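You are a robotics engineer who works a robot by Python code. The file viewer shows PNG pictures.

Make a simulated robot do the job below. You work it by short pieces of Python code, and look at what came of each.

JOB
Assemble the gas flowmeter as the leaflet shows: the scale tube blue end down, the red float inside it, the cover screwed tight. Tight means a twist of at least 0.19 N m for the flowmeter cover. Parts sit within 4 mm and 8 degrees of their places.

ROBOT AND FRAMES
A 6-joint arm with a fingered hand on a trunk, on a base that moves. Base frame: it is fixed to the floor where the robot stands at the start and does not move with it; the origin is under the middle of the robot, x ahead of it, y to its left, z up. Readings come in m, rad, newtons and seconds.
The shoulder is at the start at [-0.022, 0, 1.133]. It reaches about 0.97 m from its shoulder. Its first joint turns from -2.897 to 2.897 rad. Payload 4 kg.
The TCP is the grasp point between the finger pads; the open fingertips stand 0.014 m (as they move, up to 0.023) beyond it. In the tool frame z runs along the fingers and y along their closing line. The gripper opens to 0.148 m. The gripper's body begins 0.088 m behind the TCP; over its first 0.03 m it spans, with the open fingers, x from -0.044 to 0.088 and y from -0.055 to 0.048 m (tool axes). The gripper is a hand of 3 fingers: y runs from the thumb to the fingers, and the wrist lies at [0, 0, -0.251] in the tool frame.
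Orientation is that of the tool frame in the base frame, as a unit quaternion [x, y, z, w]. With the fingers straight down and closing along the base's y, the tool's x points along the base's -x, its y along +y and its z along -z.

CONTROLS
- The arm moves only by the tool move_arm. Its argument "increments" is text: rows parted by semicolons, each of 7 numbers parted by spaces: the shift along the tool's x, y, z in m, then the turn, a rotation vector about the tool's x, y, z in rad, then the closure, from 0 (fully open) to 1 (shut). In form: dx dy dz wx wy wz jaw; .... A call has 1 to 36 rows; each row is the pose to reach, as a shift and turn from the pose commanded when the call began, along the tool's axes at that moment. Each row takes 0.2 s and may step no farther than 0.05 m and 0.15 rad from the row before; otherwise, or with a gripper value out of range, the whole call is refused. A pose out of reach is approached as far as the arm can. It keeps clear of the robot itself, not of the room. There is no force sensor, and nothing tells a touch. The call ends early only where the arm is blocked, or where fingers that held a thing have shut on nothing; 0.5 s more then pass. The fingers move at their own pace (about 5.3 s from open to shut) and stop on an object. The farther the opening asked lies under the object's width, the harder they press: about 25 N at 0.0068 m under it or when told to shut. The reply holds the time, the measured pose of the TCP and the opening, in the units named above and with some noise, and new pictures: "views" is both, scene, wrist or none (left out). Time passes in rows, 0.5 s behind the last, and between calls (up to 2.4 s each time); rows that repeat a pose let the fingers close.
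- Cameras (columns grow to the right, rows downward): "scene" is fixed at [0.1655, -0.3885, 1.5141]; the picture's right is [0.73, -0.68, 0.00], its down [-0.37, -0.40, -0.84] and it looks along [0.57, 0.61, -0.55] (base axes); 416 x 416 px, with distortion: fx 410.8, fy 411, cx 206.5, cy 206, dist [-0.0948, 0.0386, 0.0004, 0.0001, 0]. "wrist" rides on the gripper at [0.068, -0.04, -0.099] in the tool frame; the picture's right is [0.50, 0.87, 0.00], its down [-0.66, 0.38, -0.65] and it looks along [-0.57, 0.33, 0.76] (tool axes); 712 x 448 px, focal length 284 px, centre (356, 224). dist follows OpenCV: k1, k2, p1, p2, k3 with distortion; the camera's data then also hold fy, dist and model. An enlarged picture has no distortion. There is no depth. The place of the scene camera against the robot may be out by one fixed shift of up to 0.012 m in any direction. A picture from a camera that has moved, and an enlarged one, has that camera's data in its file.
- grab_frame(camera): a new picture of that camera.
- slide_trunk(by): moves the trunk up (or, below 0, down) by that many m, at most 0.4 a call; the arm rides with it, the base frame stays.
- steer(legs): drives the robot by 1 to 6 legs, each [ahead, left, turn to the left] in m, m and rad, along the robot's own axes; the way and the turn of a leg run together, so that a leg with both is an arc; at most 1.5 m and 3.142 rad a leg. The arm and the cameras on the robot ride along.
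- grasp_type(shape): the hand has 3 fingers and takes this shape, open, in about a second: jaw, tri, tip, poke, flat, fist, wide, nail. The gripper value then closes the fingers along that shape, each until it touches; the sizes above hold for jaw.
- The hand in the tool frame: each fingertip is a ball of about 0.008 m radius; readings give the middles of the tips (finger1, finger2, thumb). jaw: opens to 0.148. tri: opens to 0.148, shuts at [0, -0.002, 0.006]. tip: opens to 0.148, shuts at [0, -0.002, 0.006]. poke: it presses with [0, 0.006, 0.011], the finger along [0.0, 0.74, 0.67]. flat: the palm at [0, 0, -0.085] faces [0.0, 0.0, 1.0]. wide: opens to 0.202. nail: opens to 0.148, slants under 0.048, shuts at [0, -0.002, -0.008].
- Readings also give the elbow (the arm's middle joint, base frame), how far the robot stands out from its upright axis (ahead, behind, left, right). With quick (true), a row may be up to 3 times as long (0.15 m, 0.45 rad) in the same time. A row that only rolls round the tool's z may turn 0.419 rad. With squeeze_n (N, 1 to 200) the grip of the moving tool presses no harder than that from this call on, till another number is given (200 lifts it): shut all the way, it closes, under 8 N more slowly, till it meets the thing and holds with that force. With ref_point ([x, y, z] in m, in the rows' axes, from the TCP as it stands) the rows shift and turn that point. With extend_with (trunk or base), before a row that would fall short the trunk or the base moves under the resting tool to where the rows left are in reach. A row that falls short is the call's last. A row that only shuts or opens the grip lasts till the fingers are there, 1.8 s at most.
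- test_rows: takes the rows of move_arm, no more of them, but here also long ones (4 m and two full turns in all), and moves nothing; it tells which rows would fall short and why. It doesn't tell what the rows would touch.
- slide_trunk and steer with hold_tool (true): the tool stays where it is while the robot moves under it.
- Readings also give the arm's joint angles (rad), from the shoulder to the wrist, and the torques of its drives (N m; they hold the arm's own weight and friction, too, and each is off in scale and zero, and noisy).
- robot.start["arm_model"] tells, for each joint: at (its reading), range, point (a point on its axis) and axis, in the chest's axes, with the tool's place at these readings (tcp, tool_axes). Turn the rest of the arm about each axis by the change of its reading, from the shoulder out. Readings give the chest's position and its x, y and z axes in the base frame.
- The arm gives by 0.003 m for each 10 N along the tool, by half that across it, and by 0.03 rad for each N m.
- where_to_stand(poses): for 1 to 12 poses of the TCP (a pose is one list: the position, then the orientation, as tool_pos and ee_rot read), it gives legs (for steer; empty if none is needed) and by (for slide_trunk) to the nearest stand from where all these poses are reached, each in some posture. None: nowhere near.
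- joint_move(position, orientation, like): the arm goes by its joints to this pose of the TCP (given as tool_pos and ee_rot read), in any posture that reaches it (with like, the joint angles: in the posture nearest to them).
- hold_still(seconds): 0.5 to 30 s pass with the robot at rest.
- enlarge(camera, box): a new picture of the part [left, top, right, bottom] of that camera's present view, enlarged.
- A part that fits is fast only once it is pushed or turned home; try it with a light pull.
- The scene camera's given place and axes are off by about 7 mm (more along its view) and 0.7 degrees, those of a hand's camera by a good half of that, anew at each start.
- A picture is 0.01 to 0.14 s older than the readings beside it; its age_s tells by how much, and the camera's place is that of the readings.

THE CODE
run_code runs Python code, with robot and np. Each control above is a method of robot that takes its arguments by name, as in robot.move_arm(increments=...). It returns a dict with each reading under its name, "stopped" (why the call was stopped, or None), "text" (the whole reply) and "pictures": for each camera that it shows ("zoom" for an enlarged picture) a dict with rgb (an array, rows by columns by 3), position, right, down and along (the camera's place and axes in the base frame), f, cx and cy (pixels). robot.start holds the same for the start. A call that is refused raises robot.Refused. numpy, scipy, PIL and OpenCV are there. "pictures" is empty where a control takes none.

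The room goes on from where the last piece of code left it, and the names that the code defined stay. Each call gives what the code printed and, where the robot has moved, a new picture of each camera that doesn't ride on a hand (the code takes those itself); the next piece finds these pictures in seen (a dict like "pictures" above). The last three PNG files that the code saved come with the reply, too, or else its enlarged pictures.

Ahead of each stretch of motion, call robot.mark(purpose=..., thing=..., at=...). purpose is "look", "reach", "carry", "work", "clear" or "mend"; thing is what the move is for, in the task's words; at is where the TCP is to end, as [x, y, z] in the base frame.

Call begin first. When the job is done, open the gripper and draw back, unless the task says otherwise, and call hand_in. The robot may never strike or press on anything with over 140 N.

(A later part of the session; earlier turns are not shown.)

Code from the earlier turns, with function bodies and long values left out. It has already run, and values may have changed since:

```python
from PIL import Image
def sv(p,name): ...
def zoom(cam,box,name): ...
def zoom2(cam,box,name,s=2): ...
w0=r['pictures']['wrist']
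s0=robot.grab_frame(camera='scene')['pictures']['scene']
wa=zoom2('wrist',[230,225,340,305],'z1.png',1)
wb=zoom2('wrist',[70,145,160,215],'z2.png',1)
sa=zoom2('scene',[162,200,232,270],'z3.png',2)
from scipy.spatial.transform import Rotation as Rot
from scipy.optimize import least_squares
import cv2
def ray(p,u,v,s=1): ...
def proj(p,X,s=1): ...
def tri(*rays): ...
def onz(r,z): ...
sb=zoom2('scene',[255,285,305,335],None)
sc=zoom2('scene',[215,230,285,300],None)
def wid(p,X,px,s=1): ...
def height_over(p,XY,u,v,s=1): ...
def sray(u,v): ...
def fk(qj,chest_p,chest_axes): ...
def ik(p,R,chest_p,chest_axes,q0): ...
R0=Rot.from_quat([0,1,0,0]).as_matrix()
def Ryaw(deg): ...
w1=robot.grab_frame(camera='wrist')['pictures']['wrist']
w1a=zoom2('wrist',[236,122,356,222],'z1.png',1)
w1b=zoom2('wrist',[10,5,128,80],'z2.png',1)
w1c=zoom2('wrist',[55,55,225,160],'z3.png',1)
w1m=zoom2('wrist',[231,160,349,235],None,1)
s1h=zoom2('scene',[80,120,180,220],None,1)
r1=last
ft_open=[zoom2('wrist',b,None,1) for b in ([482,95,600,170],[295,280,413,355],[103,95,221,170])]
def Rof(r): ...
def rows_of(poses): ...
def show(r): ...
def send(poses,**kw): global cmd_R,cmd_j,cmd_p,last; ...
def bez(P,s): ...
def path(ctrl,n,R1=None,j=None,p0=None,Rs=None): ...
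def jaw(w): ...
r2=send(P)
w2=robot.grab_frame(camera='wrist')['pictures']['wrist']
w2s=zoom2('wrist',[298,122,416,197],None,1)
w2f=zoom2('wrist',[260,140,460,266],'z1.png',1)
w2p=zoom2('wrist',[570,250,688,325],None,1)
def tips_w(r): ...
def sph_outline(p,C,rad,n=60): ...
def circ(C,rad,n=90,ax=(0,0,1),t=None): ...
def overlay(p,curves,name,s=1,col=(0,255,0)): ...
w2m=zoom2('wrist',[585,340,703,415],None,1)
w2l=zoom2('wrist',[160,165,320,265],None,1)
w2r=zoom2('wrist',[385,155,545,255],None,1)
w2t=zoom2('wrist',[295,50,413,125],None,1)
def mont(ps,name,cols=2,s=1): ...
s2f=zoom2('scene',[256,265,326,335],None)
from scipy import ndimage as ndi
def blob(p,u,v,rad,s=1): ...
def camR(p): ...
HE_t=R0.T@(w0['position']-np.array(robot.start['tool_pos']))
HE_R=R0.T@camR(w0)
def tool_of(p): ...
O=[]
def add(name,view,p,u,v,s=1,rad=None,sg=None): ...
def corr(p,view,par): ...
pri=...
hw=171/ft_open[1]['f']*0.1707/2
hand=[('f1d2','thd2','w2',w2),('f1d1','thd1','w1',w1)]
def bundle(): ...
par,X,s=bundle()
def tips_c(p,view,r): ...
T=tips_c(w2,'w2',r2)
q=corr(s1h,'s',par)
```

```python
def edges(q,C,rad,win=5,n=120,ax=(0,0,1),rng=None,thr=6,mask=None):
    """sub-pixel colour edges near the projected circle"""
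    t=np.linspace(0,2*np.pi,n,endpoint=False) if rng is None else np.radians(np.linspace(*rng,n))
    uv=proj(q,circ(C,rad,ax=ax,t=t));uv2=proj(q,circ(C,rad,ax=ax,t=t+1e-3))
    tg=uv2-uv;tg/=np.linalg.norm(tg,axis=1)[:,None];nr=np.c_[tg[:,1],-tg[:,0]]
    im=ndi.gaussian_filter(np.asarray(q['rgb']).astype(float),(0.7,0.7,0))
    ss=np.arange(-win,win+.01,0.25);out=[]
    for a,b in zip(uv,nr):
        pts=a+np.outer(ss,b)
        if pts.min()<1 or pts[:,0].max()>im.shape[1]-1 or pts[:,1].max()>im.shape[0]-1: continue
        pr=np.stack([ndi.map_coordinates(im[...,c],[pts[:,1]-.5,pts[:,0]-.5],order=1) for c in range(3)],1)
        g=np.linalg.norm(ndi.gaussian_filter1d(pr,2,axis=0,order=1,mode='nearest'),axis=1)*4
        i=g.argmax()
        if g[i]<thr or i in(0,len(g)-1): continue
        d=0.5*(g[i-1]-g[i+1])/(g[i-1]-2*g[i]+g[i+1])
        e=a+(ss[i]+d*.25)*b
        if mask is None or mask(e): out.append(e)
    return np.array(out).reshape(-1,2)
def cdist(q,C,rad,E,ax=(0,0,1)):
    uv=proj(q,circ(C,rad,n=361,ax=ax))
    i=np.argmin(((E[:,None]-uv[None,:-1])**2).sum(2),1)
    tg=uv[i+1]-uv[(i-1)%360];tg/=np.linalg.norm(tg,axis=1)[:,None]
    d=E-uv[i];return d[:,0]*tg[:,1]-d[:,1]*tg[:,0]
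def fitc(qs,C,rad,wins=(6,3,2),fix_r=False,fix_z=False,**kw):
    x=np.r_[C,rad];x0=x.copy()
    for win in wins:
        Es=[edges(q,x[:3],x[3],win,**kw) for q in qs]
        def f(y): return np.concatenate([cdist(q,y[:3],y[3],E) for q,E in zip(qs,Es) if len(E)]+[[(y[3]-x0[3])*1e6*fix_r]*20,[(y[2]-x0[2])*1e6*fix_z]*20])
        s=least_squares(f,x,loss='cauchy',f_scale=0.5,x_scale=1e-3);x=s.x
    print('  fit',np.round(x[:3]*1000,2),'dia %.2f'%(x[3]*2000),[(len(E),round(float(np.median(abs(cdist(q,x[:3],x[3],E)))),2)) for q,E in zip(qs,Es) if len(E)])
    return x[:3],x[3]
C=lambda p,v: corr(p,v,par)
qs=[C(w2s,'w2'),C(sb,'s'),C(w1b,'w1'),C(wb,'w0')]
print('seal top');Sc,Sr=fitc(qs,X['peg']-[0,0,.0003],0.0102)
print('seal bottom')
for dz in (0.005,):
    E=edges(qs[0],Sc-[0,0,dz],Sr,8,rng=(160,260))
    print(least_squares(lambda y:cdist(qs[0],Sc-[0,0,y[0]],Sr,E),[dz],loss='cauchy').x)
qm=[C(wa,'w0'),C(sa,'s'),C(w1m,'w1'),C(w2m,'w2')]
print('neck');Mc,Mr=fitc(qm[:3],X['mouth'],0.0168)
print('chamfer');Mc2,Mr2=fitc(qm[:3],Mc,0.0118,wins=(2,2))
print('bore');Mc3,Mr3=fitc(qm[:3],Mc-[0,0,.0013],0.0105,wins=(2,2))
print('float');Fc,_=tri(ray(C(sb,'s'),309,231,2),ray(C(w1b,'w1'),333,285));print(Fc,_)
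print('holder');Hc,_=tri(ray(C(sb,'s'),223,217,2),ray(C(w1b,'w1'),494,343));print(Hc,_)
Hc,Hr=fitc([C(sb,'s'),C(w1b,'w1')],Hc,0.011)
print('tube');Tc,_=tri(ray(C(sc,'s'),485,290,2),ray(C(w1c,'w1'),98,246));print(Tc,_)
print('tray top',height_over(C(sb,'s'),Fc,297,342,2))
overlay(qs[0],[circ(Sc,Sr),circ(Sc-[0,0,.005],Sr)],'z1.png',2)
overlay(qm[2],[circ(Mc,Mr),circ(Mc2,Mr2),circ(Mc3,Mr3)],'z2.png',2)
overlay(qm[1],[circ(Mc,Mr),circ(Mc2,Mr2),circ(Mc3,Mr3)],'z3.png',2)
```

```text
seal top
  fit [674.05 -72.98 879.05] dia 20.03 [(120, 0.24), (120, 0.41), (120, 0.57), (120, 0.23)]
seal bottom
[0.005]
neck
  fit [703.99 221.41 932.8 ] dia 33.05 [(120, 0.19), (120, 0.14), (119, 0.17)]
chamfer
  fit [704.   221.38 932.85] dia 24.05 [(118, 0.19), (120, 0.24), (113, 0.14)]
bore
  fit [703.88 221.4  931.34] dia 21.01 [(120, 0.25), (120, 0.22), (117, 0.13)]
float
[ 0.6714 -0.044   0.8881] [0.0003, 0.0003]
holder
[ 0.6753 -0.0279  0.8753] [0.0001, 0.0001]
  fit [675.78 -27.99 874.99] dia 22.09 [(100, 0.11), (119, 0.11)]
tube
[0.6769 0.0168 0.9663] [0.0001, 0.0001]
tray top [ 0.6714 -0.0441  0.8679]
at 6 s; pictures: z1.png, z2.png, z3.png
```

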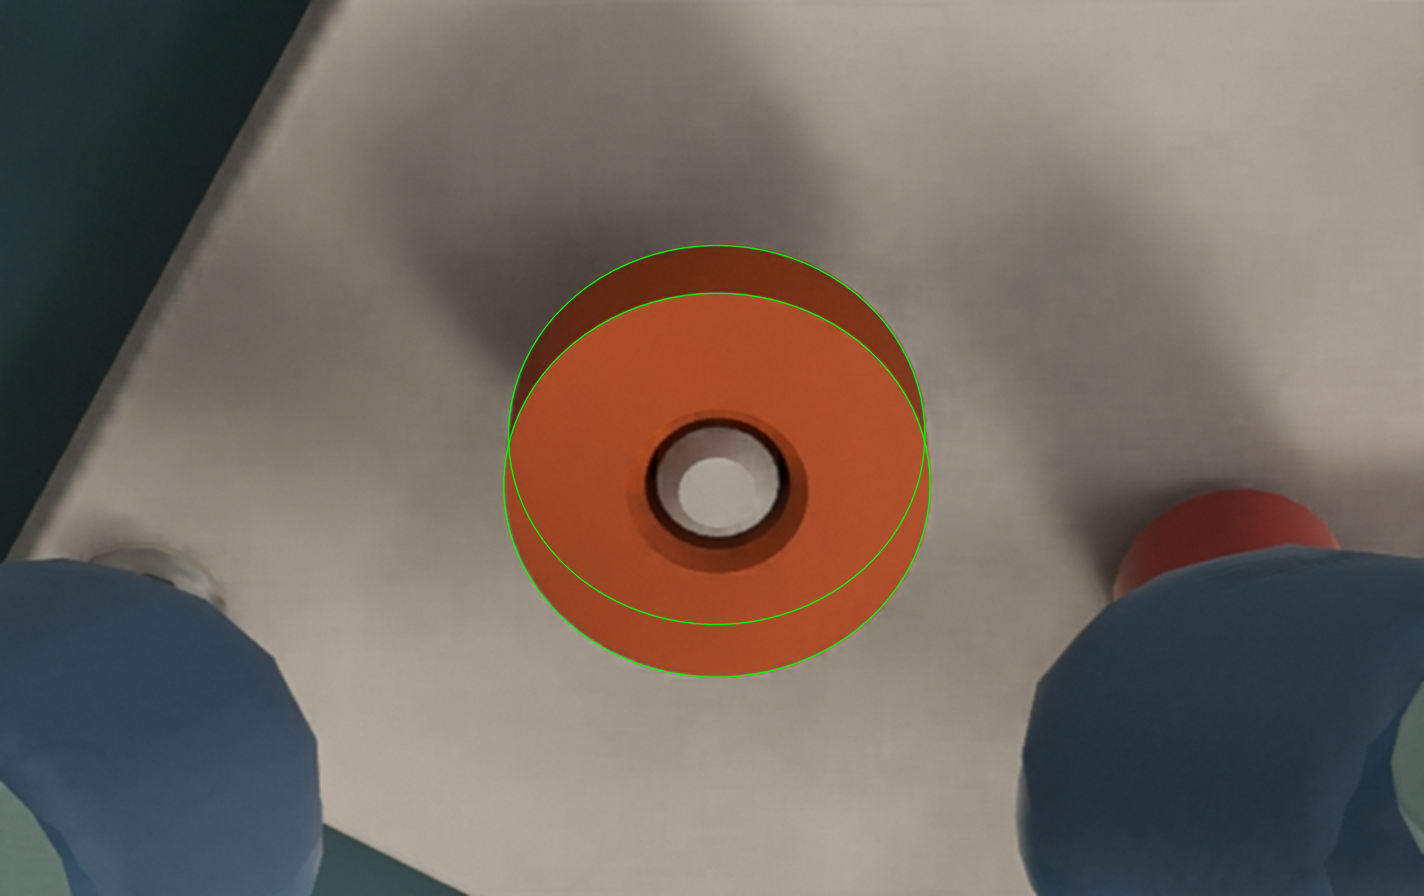

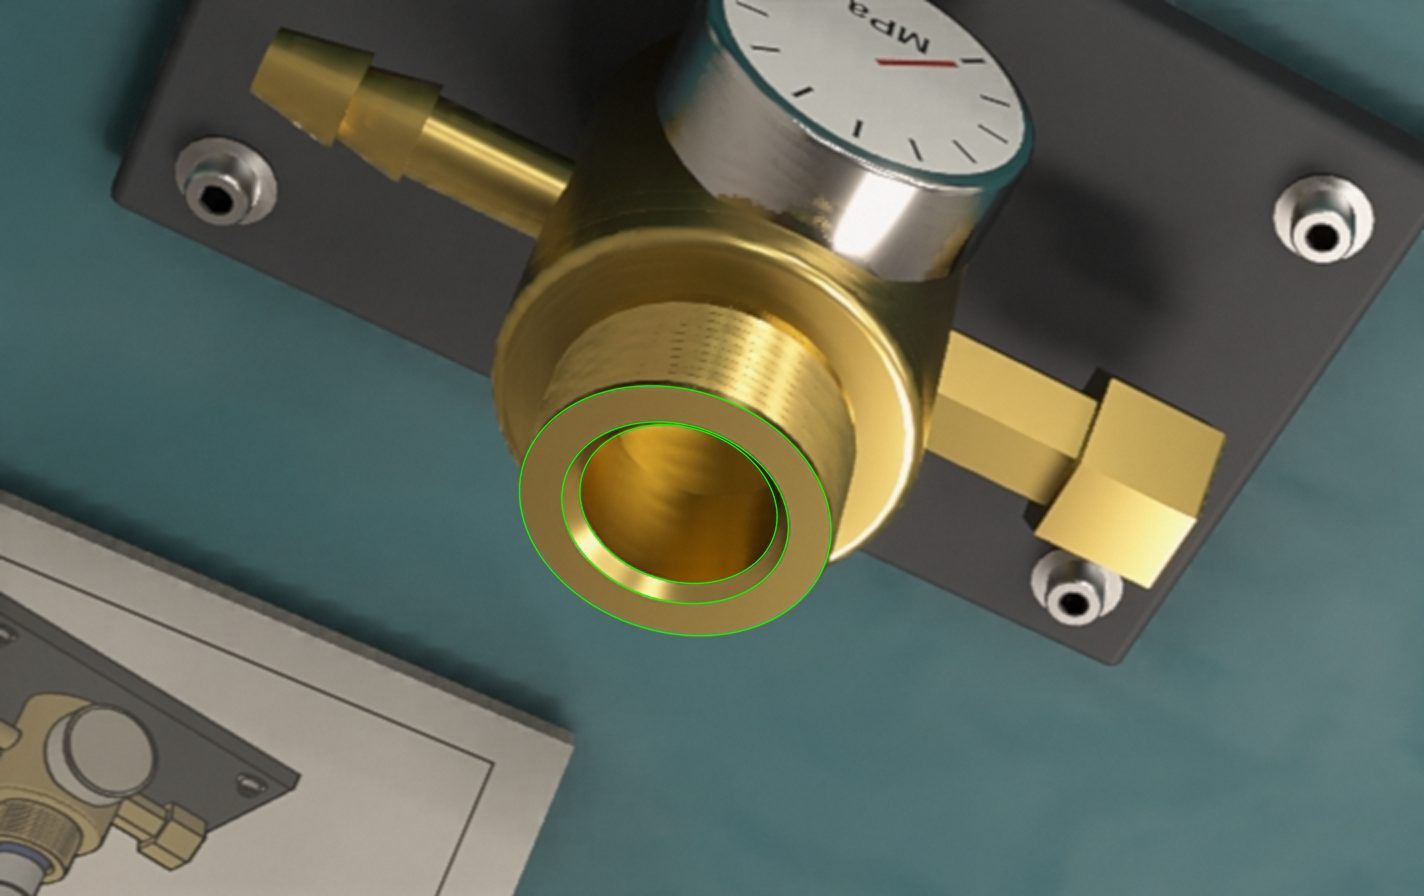

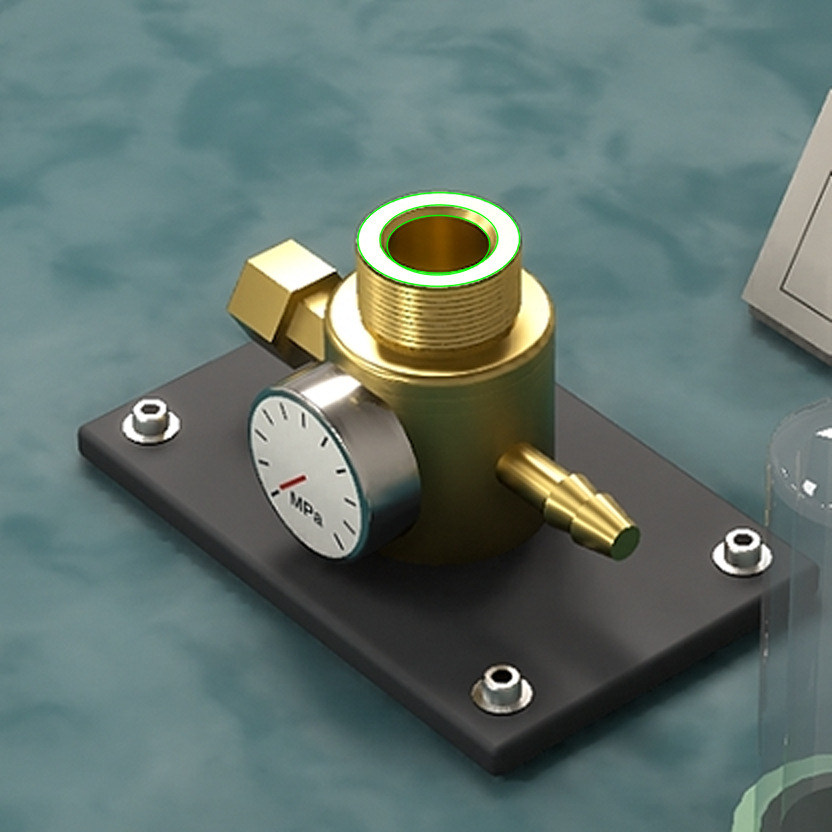

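```python
cmd_p,cmd_R=[a.copy() for a in tool_of(w2)]
print(cmd_p,Rot.from_matrix(cmd_R@R0.T).as_rotvec())
tgt=np.array([Sc[0],Sc[1],0.8842])
robot.mark(purpose='reach',thing='orange seal',at=tgt.tolist())
r3=send(path([tgt+[0,0,0.025],tgt],5,R0,jaw(0.028)))
def look(wbox,sbox):
    w=zoom2('wrist',wbox,None,1);s_=zoom2('scene',sbox,None,1)
    tp,tR=tool_of(w);print('tool by camera',tp*1000,'minus cmd',(tp-cmd_p)*1000,'rot',Rot.from_matrix(tR@cmd_R.T).as_rotvec())
    return w,s_
def sbox_at(Xw,h=35):
    K=np.array([[410.8,0,206.5],[0,411,206],[0,0,1]]);d=camR(s0).T@(np.array(Xw)+[0.009,0.005,-0.003]-s0['position'])
    uv=cv2.projectPoints(d[None],np.zeros(3),np.zeros(3),K,np.array(s0['dist']))[0][0,0]
    return [int(uv[0]-h),int(uv[1]-h),int(uv[0]-h)+2*h,int(uv[1]-h)+2*h]
w3,s3=look([274,160,434,260],sbox_at(Sc))
q=C(w3,'w3');Sc3,_=fitc([q],Sc,0.010,fix_r=True,wins=(12,5,2))
tp,tR=q['tool'];print('seal top in tool',tR.T@(Sc3-tp)*1000)
T=tips_c(w3,'w3',r3)
overlay(q,[circ(Sc3,.01)]+[sph_outline(q,c,0.008) for c in T],'z1.png',2)
q=C(s3,'s');overlay(q,[sph_outline(q,c,0.008) for c in T],'z2.png',2)
```

```text
[ 0.683  -0.0701  0.9179] [ 0.0003  0.     -0.0026]
t 7.3 stopped None pos [0.674, -0.0717, 0.8839] cmd [ 0.674  -0.073   0.8842] rot err [ 0.    -0.002 -0.002] grip 0.0279
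  tips [[0.0195, 0.0114, 0.0061], [-0.0192, 0.0119, 0.0061], [0.0002, -0.0227, 0.0063]] 
  q [0.237, 0.614, 0.0, 1.745, 0.047, 0.66, -1.843] tau [-0.19, -18.84, 0.04, -4.79, -0.13, -0.32, 0.14]
tool by camera [673.8531 -72.4684 883.3701] minus cmd [-0.1942  0.5068 -0.8299] rot [-0.0016 -0.0005 -0.0002]
  fit [673.82 -73.23 879.4 ] dia 20.00 [(120, 0.11)]
seal top in tool [ 0.0311 -0.7566  3.9706]
at 7 s; pictures: scene, z1.png, z2.png
```

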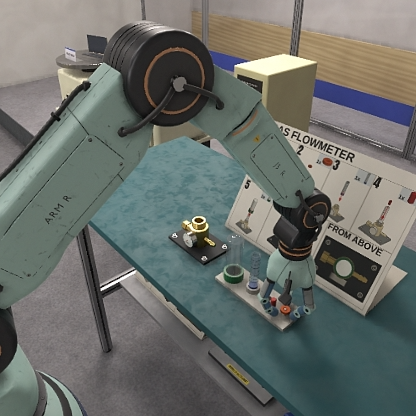

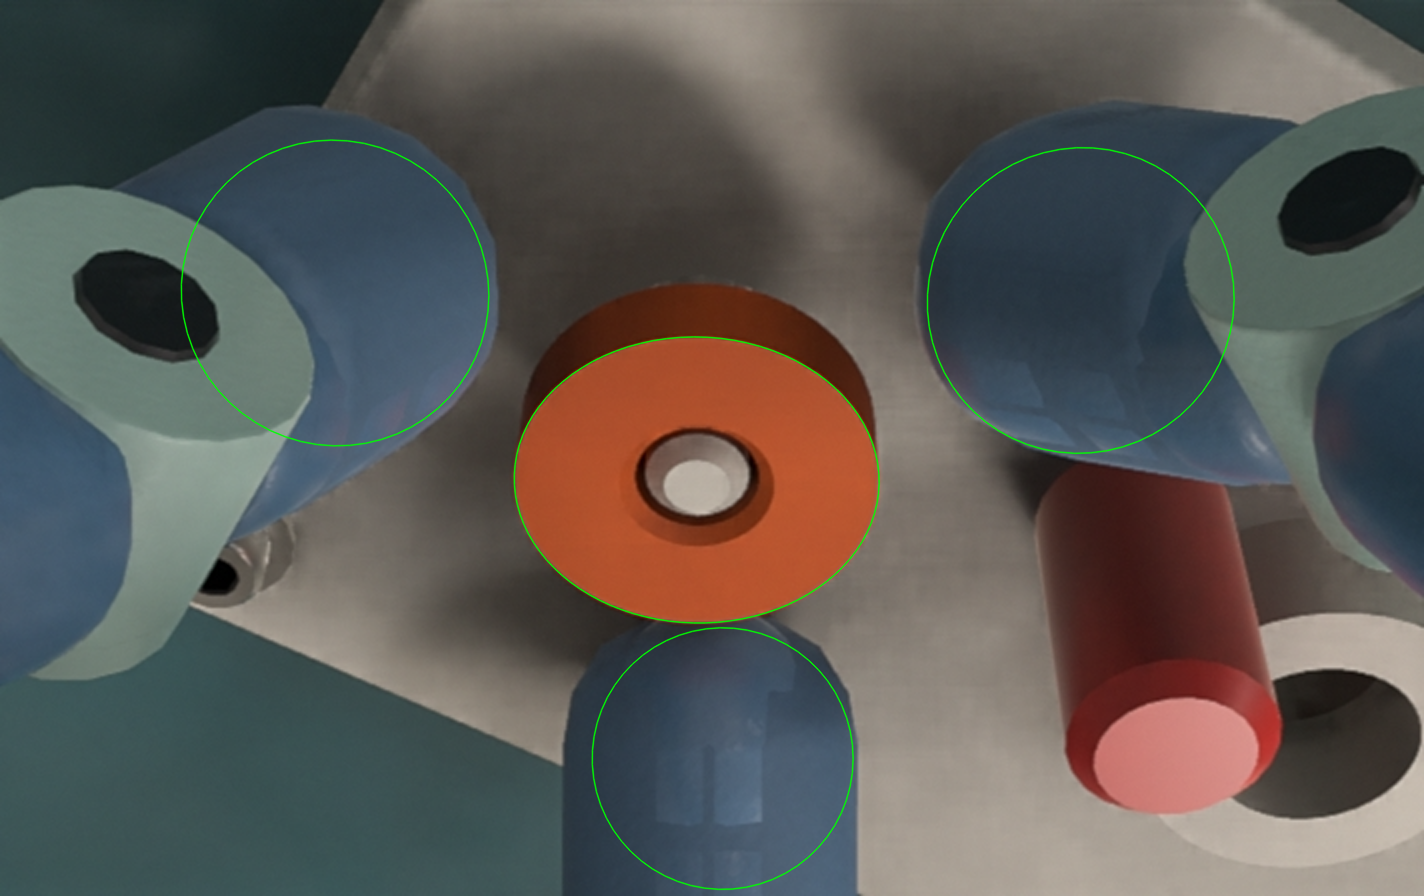

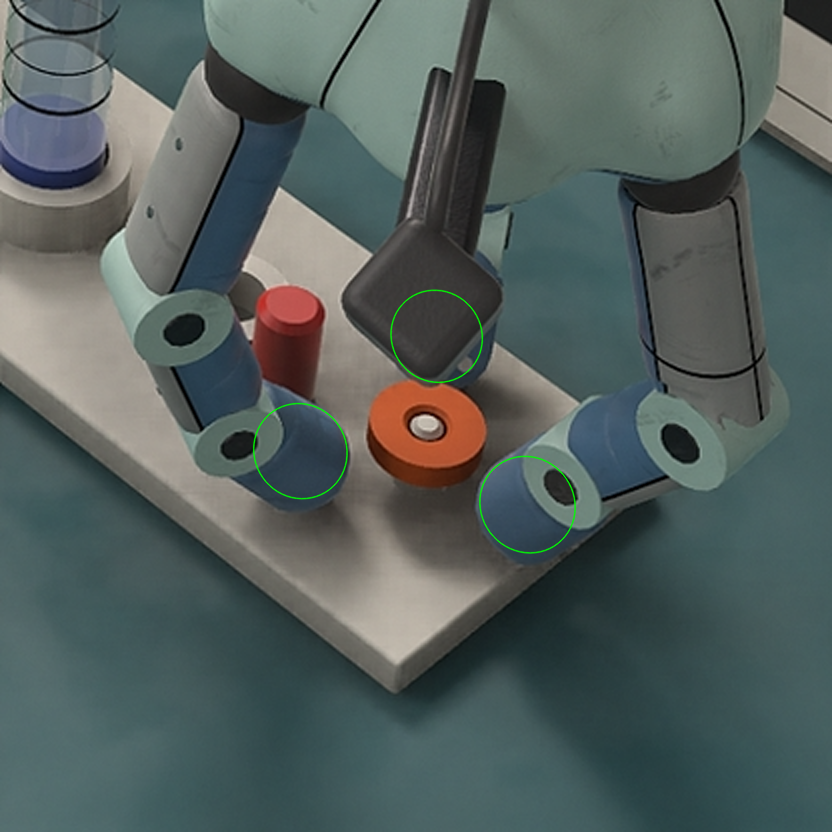

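```python
w3f=zoom2('wrist',[350,200,468,275],None,1)
tgt=cmd_p+[0,-0.0005,0.0005]
r4=send([(tgt,R0,1.0),(tgt,R0,1.0)],squeeze_n=6)
w4,s4=look([294,170,412,245],sbox_at(Sc))
q=C(w4,'w4');Sc4,_=fitc([q],Sc3,0.010,fix_r=True,wins=(12,5,2))
tp,tR=q['tool'];print('seal top in tool',tR.T@(Sc4-tp)*1000)
overlay(q,[circ(Sc4,.01)],'z1.png',2)
overlay(C(s4,'s'),[],'z2.png',2)
```

```text
t 8.7 stopped None pos [0.6748, -0.0723, 0.8841] cmd [ 0.674  -0.0735  0.8847] rot err [ 0.    -0.002 -0.002] grip 0.0184
  tips [[0.013, 0.0083, 0.0057], [-0.0132, 0.0069, 0.0062], [-0.0001, -0.0163, 0.0047]] 
  q [0.237, 0.614, 0.0, 1.742, 0.047, 0.665, -1.845] tau [0.08, -18.96, 0.11, -5.01, -0.04, -0.38, 0.11]
tool by camera [674.1136 -73.1184 884.9841] minus cmd [0.0664 0.3568 0.2841] rot [-0.0024  0.0003 -0.0012]
  fit [674.11 -73.9  880.76] dia 20.00 [(72, 0.19)]
seal top in tool [ 0.0042 -0.7741  4.2282]
at 9 s; pictures: scene, z1.png, z2.png
```

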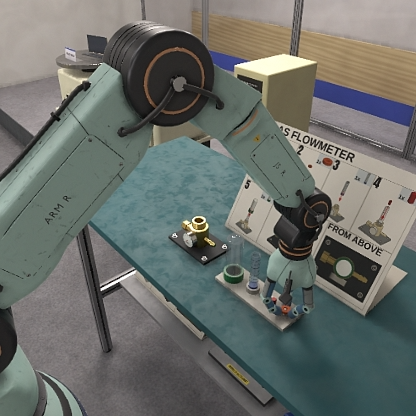

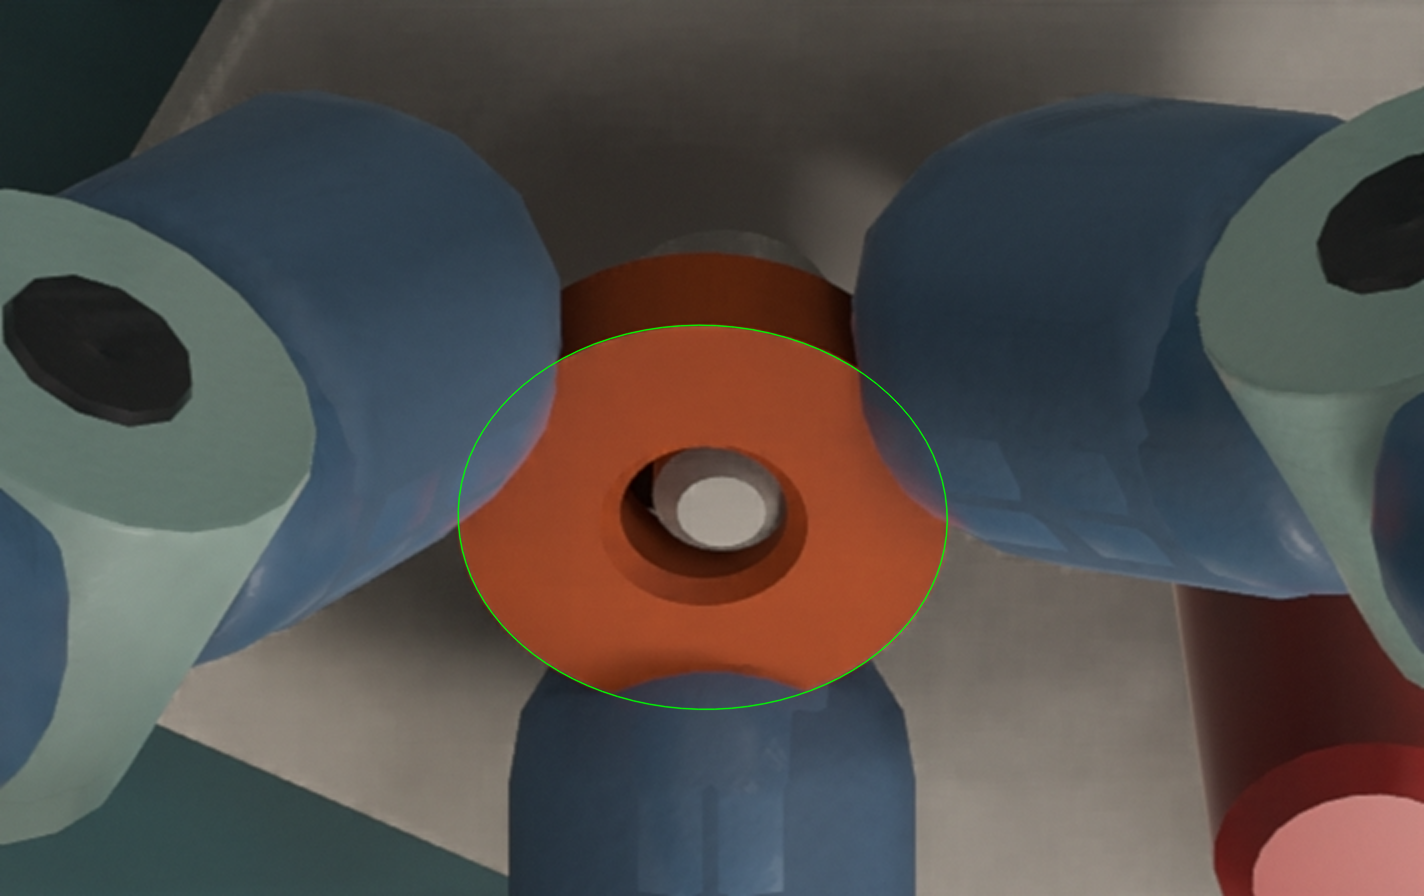

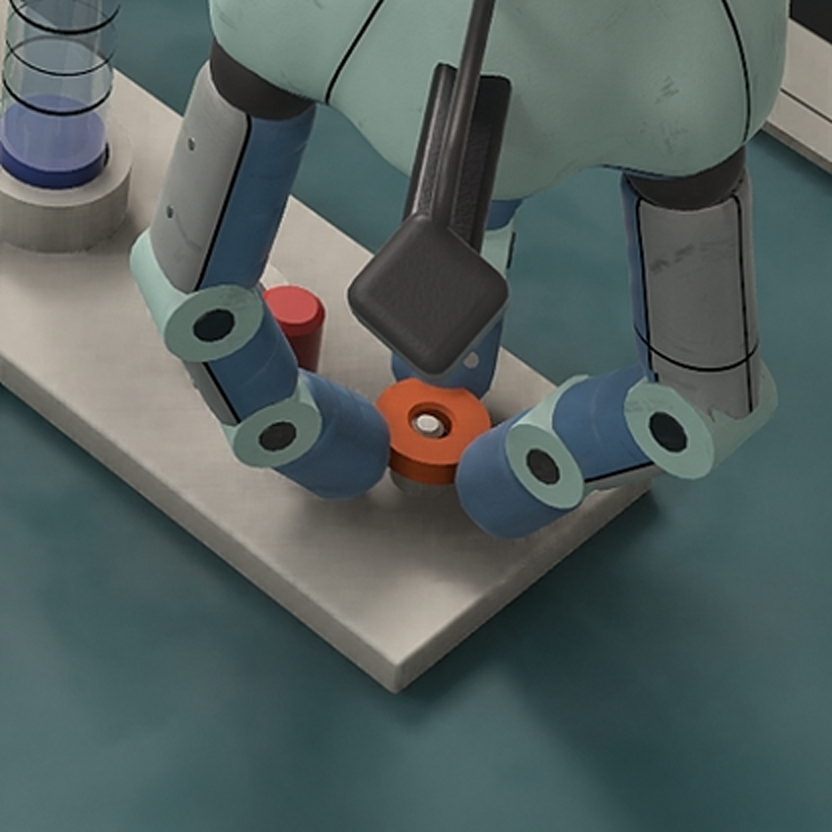

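```python
seal_t=tR.T@(Sc4-tp)
Cb=onz(ray(C(sc,'s'),219,555,2),0.865);print('cover',Cb,height_over(C(sc,'s'),Cb,243,75,2))
def hand_sph(rt):
    S=[]
    for e in ([.866,.5,0],[-.866,.5,0],[0,-1,0]):
        e=np.array(e)
        for r_,z,rad in ((rt,.006,.0105),(rt+.016,-.009,.012),((rt+.016+.054)/2,-.025,.012),(.054,-.041,.014),(.048,-.065,.014)): S.append((e*r_+[0,0,z],rad))
    S.append((np.array([.072,-.042,-.105]),.025));return S
def clearance(P,rt,obst,extra=()):
    out={}
    for n,(c,rad,top) in obst.items():
        m=9
        PP=[(cmd_p,cmd_R,0)]+P
        for (pa,Ra,_),(pb,Rb,_) in zip(PP[:-1],PP[1:]):
            for a in (0,.25,.5,.75,1):
                for s_,r_ in hand_sph(rt)+list(extra):
                    w=(1-a)*(pa+Ra@s_)+a*(pb+Rb@s_)
                    m=min(m,np.hypot(max(0,np.hypot(*(w[:2]-np.array(c)[:2]))-rad),max(0,w[2]-top))-r_)
        out[n]=round(m,4)
    return out
obst={'tube':(Tc,.01,.967),'cover':(Cb,.019,.988),'float':(Fc,.006,.889)}
tgt=np.array([Mc[0],Mc[1]+0.0008,0.966])
P=path([cmd_p+[0,0,.10],cmd_p+[0,0,.22],tgt+[0,0,.12],tgt],17,R0)
print(clearance(P,0.017,obst));print(np.array([p[0] for p in P]))
robot.mark(purpose='carry',thing='orange seal',at=[float(Mc[0]),float(Mc[1]),0.949])
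assert min(clearance(P,0.017,obst).values())>0.005
r5=send(P)
w5,s5=look([284,150,424,238],sbox_at(Mc+[0,0,.01]))
q=C(w5,'w5');tp,tR=q['tool']
Sc5,_=fitc([q],tp+tR@seal_t,0.010,fix_r=True,wins=(8,4,2));print('seal top in tool',tR.T@(Sc5-tp)*1000)
overlay(q,[circ(Sc5,.01),circ(Mc,.0165),circ(Mc,.012)],'z1.png',2)
overlay(C(s5,'s'),[circ(Sc5,.01),circ(Mc,.0165),circ(Mc,.012)],'z2.png',2)
```

```text
cover [0.6761 0.0747 0.865 ] [0.6762 0.0746 0.9809]
{'tube': np.float64(0.0437), 'cover': np.float64(0.0478), 'float': np.float64(0.0076)}
[[ 0.674  -0.0735  0.8886]
 [ 0.6741 -0.0734  0.9   ]
 [ 0.6741 -0.0728  0.9186]
 [ 0.6744 -0.0702  0.9436]
 [ 0.6752 -0.0625  0.9734]
 [ 0.6769 -0.0455  1.0044]
 [ 0.6798 -0.0171  1.0306]
 [ 0.6835  0.0199  1.0479]
 [ 0.6876  0.0606  1.0557]
 [ 0.6918  0.1014  1.0554]
 [ 0.6956  0.1394  1.0481]
 [ 0.6989  0.1722  1.035 ]
 [ 0.7015  0.1974  1.0176]
 [ 0.7031  0.2133  0.9983]
 [ 0.7038  0.2204  0.9811]
 [ 0.704   0.2221  0.9699]
 [ 0.704   0.2222  0.966 ]]
t 12.4 stopped None pos [0.7037, 0.2233, 0.9674] cmd [0.704  0.2222 0.966 ] rot err [ 0.    -0.002 -0.002] grip 0.0185
  tips [[0.0126, 0.0069, 0.0055], [-0.0132, 0.0069, 0.0062], [-0.0005, -0.0171, 0.005]] 
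  q [-0.321, 0.569, 0.0, 1.539, -0.051, 0.916, -1.222] tau [-0.67, -19.32, 0.05, -5.3, -0.02, -0.31, 0.09]
tool by camera [703.735  223.2004 967.2537] minus cmd [-0.2558  0.9877  1.2537] rot [-0.0008 -0.0012 -0.0003]
  fit [703.72 222.07 963.23] dia 20.00 [(75, 0.26)]
seal top in tool [ 0.023  -1.1227  4.0258]
at 12 s; pictures: scene, z1.png, z2.png
```

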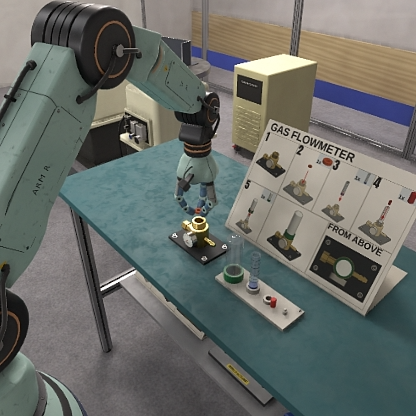

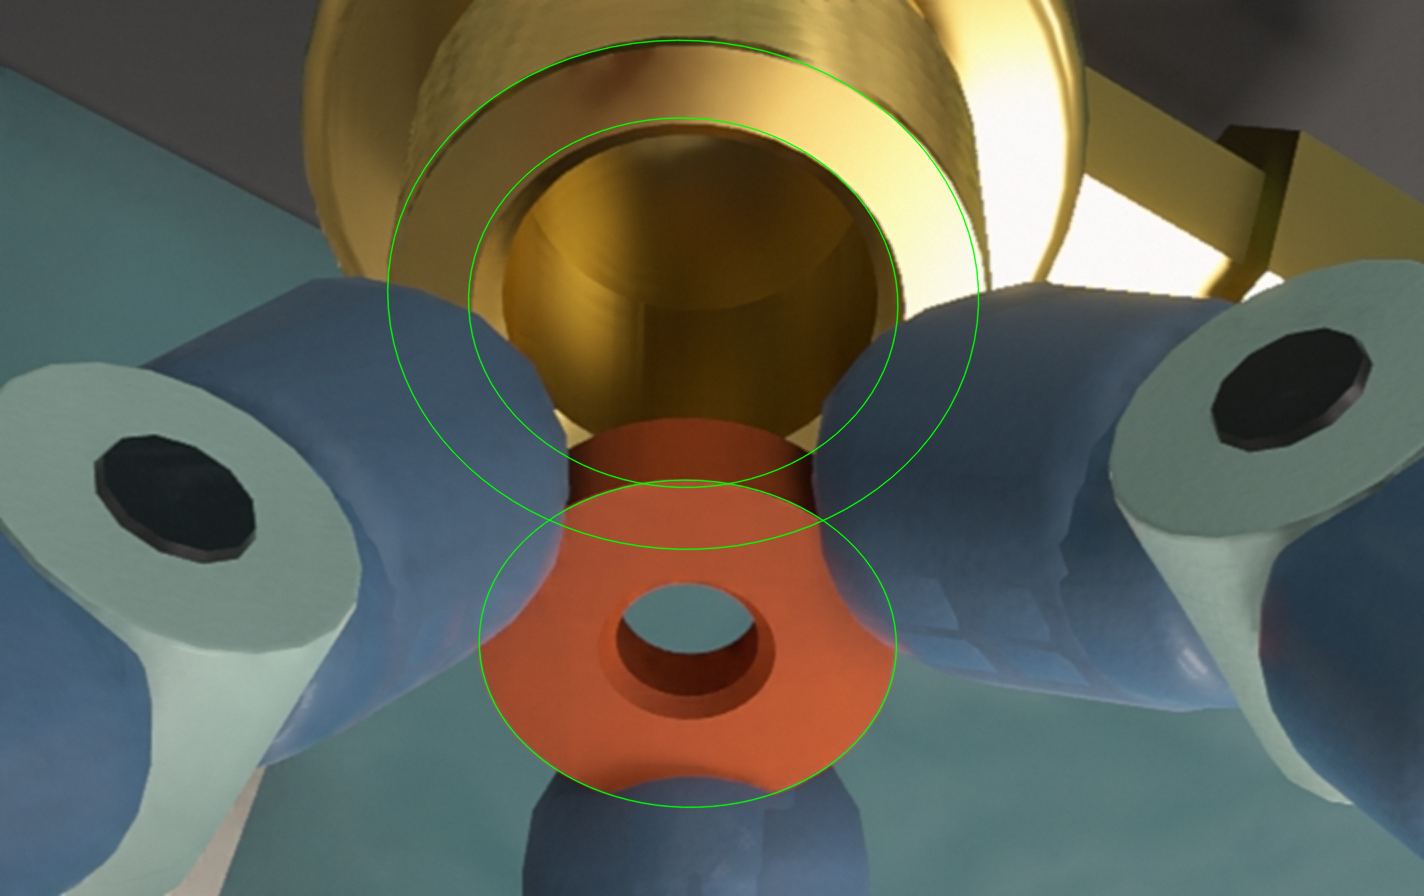

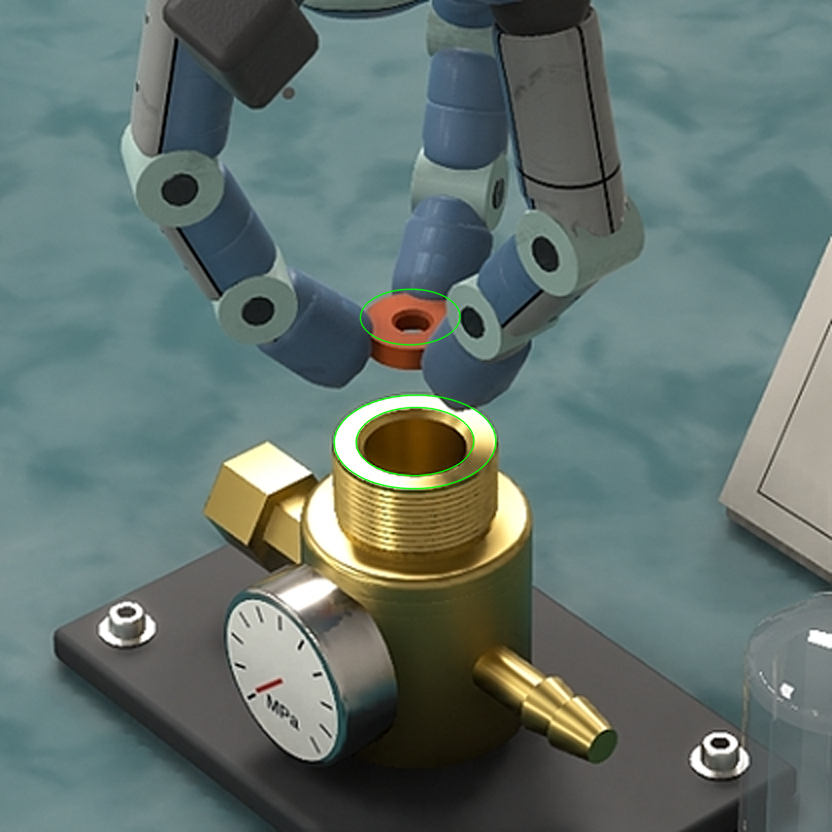

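```python
def fitb(qs,Cc,circles,wins=(6,3,2),tilt=False,ax0=(0,0),mask=None,thr=6,fix=None,verbose=True):
    """circles: (dz, radius, angle range or None) on one axis"""
    x=np.r_[Cc,ax0];x0=x.copy()
    AX=lambda y:np.array([y[3],y[4],1])/np.linalg.norm([y[3],y[4],1])
    for win in wins:
        Es=[(q,c,edges(q,x[:3]+AX(x)*c[0],c[1],win,ax=AX(x),rng=c[2] if len(c)>2 else None,n=120 if len(c)<3 or c[2] is None else max(12,int(abs(c[2][1]-c[2][0])/3)),thr=thr,mask=(lambda e,q=q:mask(q,e)) if mask else None)) for q in qs for c in circles]
        Es=[e for e in Es if len(e[2])]
        def f(y): return np.concatenate([cdist(q,y[:3]+AX(y)*c[0],c[1],E,ax=AX(y)) for q,c,E in Es])
        free=[i for i in range(5) if (i<3 or tilt) and not(fix and i in fix)]
        def g(z):
            y=x.copy();y[free]=z;return f(y)
        s=least_squares(g,x[free],loss='cauchy',f_scale=0.5,x_scale=1e-3);x[free]=s.x
    if verbose: print('  fit',np.round(x[:3]*1000,2),'tilt deg',np.round(np.degrees(x[3:]),2),[(len(E),round(float(np.median(cdist(q,x[:3]+AX(x)*c[0],c[1],E,ax=AX(x)))),2)) for q,c,E in Es])
    return x[:3],AX(x)
def notfinger(q,e):
    u,v=int(e[0]),int(e[1]);pa=np.asarray(q['rgb'])[max(0,v-3):v+4,max(0,u-3):u+4].reshape(-1,3).astype(int)
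    return ((pa[:,2]>pa[:,0]+6)&(pa[:,2]>pa[:,1]+7)).sum()<3
mouthC=[(0,.012),(-.0015,.0105),(0,.0165,(130,290))]
Mw,_=fitb([q],Mc,mouthC,mask=notfinger)
Mw2,_=fitb([q],Mw,mouthC[1:2],mask=notfinger)
Mw2,_=fitb([q],Mw,mouthC[0:1],mask=notfinger)
print('floor',height_over(q,Mw+0.0105*np.array([.866,.5,0]),690,309,2)[2]-Mw[2])
fitc([C(w3,'w3')],Sc3,0.0042,fix_z=True,wins=(3,2),thr=3)
fitc([q],Sc5-[0,0,.0008],0.0034,fix_z=True,wins=(3,2),thr=3)
sealC=[(0,.010,(170,250)),(-.005,.010,(178,242)),(0,.010,(305,350)),(0,.010,(70,115))]
Sw,Sax=fitb([q],Sc5,sealC)
Sw2,Sax=fitb([q],Sc5,sealC,tilt=True)
print('wrist: seal top - mouth',(Sw-Mw)*1000,(Sw2-Mw)*1000)
qs_=C(s5,'s')
Ms,_=fitb([qs_],Mc,mouthC[:2],fix=[2],wins=(2,2))
rel,_=tri((q['position']-Mw,(Sw-q['position'])/np.linalg.norm(Sw-q['position'])),(qs_['position']-Ms,ray(qs_,412,321,2)[1]));print('stereo',rel*1000,_)
overlay(qs_,[circ(Ms+Sw-Mw,.01),circ(Ms+Sw-Mw,.0042),circ(Ms+Sw-Mw-[0,0,.005],.01)],'z2.png',4)
Image.open('z2.png').crop((560,460,1120,1020)).resize((1120,1120)).save('z2.png')
```

```text
fit [703.65 221.61 933.78] tilt deg [0. 0.] [(63, 0.05), (71, -0.2), (48, 0.1)]
  fit [703.53 221.56 933.95] tilt deg [0. 0.] [(72, 0.02)]
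  fit [703.66 221.59 933.81] tilt deg [0. 0.] [(63, -0.01)]
floor -0.017885734874175996
  fit [673.91 -73.16 879.4 ] dia 8.36 [(120, 0.39)]
  fit [703.71 222.03 962.43] dia 6.89 [(120, 0.08)]
  fit [703.67 222.04 963.28] tilt deg [0. 0.] [(24, 0.14), (21, -0.12), (15, 0.2), (15, -0.18)]
  fit [703.65 221.99 963.34] tilt deg [ 0.4  -0.65] [(24, 0.03), (20, -0.1), (15, 0.05), (15, 0.02)]
wrist: seal top - mouth [ 0.0122  0.4276 29.5059] [-0.009   0.3753 29.5631]
  fit [703.86 221.21 932.8 ] tilt deg [0. 0.] [(120, 0.01), (120, 0.01)]
stereo [-0.0923  0.3844 29.6274] [0.0, 0.0]
at 12 s; pictures: z2.png
```

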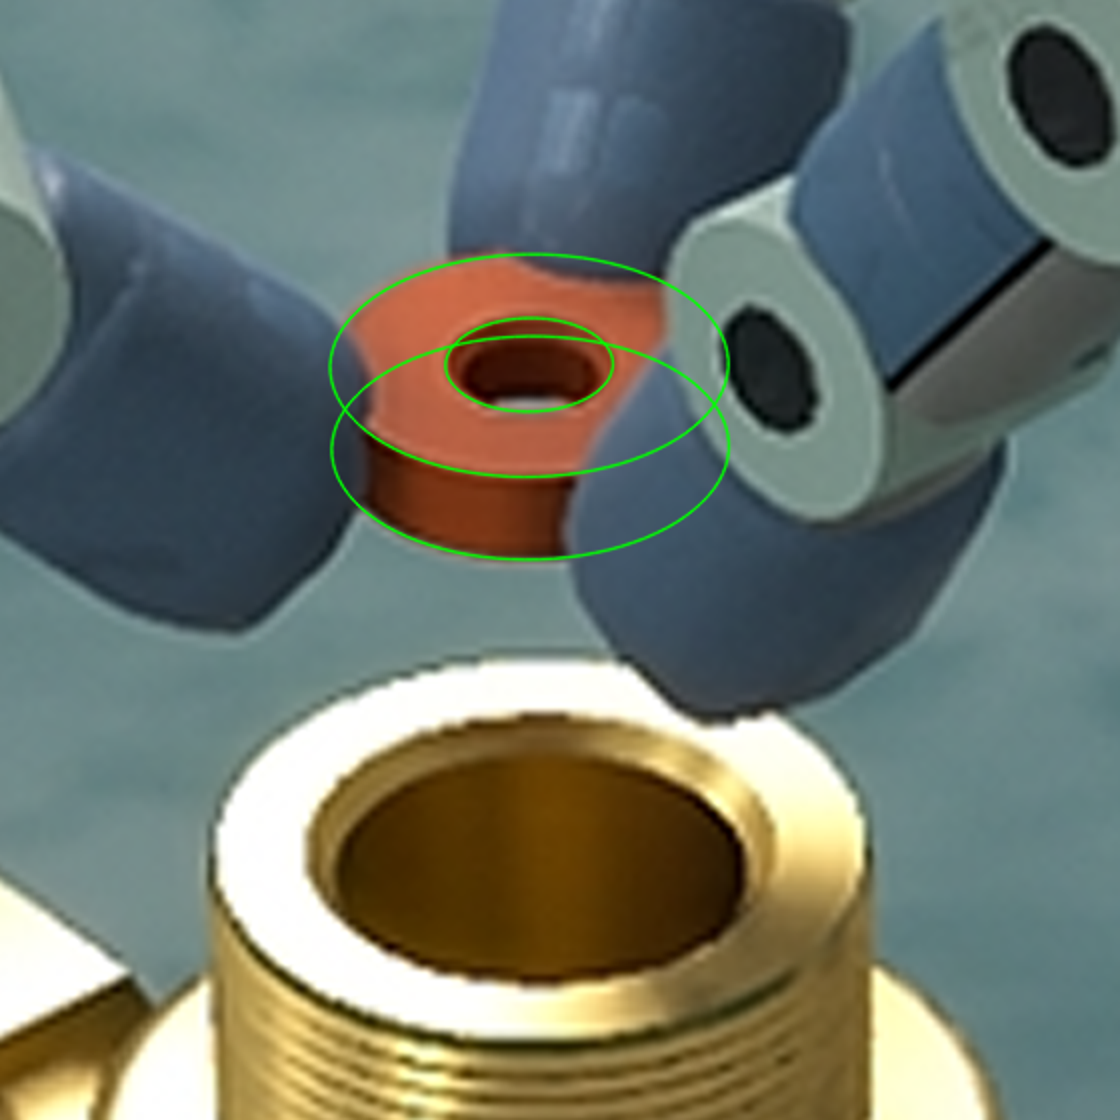

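```python
seal_t=tR.T@(Sw-tp)
tgt=cmd_p+[0,-0.0004,-0.0163]
r6=send(path([tgt],4))
w6,s6=look([284,150,424,238],sbox_at(Mc+[0,0,.01]))
q=C(w6,'w6');tp,tR=q['tool']
Sw,Sax=fitb([q],tp+tR@seal_t,sealC)
Mw,_=fitb([q],Sw-[0,0,.0132],[(0,.012,(180,240)),(-.0015,.0105,(180,240)),(0,.0165,(175,245))],mask=notfinger,fix=[2])
print('rel',(Sw-Mw)*1000)
overlay(q,[circ(Sw,.01),circ(Mw,.0165),circ(Mw,.012),circ(Mw-[0,0,.0015],.0105)],'z1.png',2)
qs_=C(s6,'s')
Ss,_=fitb([qs_],Ms+[0,0,.0132],[(0,.0042),(-.0008,.0034),(0,.01,(185,235)),(-.005,.01,(185,235))],wins=(3,2,1.5),fix=[2])
print('scene rel',(Ss-Ms)*1000)
overlay(qs_,[circ(Ss,.01),circ(Ss,.0042),circ(Ss-[0,0,.005],.01)],'z2.png',4)
Image.open('z2.png').crop((560,520,1120,1080)).resize((1120,1120)).save('z2.png')
```

```text
t 13.5 stopped None pos [0.7038, 0.2215, 0.9508] cmd [0.704  0.2218 0.9497] rot err [ 0.    -0.002 -0.002] grip 0.0176
  tips [[0.0136, 0.0069, 0.0055], [-0.0136, 0.0071, 0.0044], [0.0004, -0.0172, 0.0056]] 
  q [-0.319, 0.59, 0.0, 1.553, -0.051, 0.88, -1.222] tau [-0.99, -19.05, 0.56, -5.86, -0.08, -0.32, 0.1]
tool by camera [703.8236 222.7449 950.2551] minus cmd [-0.1672  0.9322  0.5551] rot [-0.0005  0.0004 -0.0016]
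  fit [702.97 221.2  946.62] tilt deg [0. 0.] [(23, -1.15), (20, 0.24), (15, -0.09), (15, 0.08)]
  fit [703.53 221.49 933.42] tilt deg [0. 0.] [(20, -0.51), (22, 0.18)]
rel [-0.5567 -0.2831 13.2   ]
  fit [702.97 220.65 946.  ] tilt deg [0. 0.] [(120, -0.05), (120, -0.17), (16, -0.63), (16, -0.57)]
scene rel [-0.8996 -0.5615 13.2   ]
at 14 s; pictures: scene, z1.png, z2.png
```

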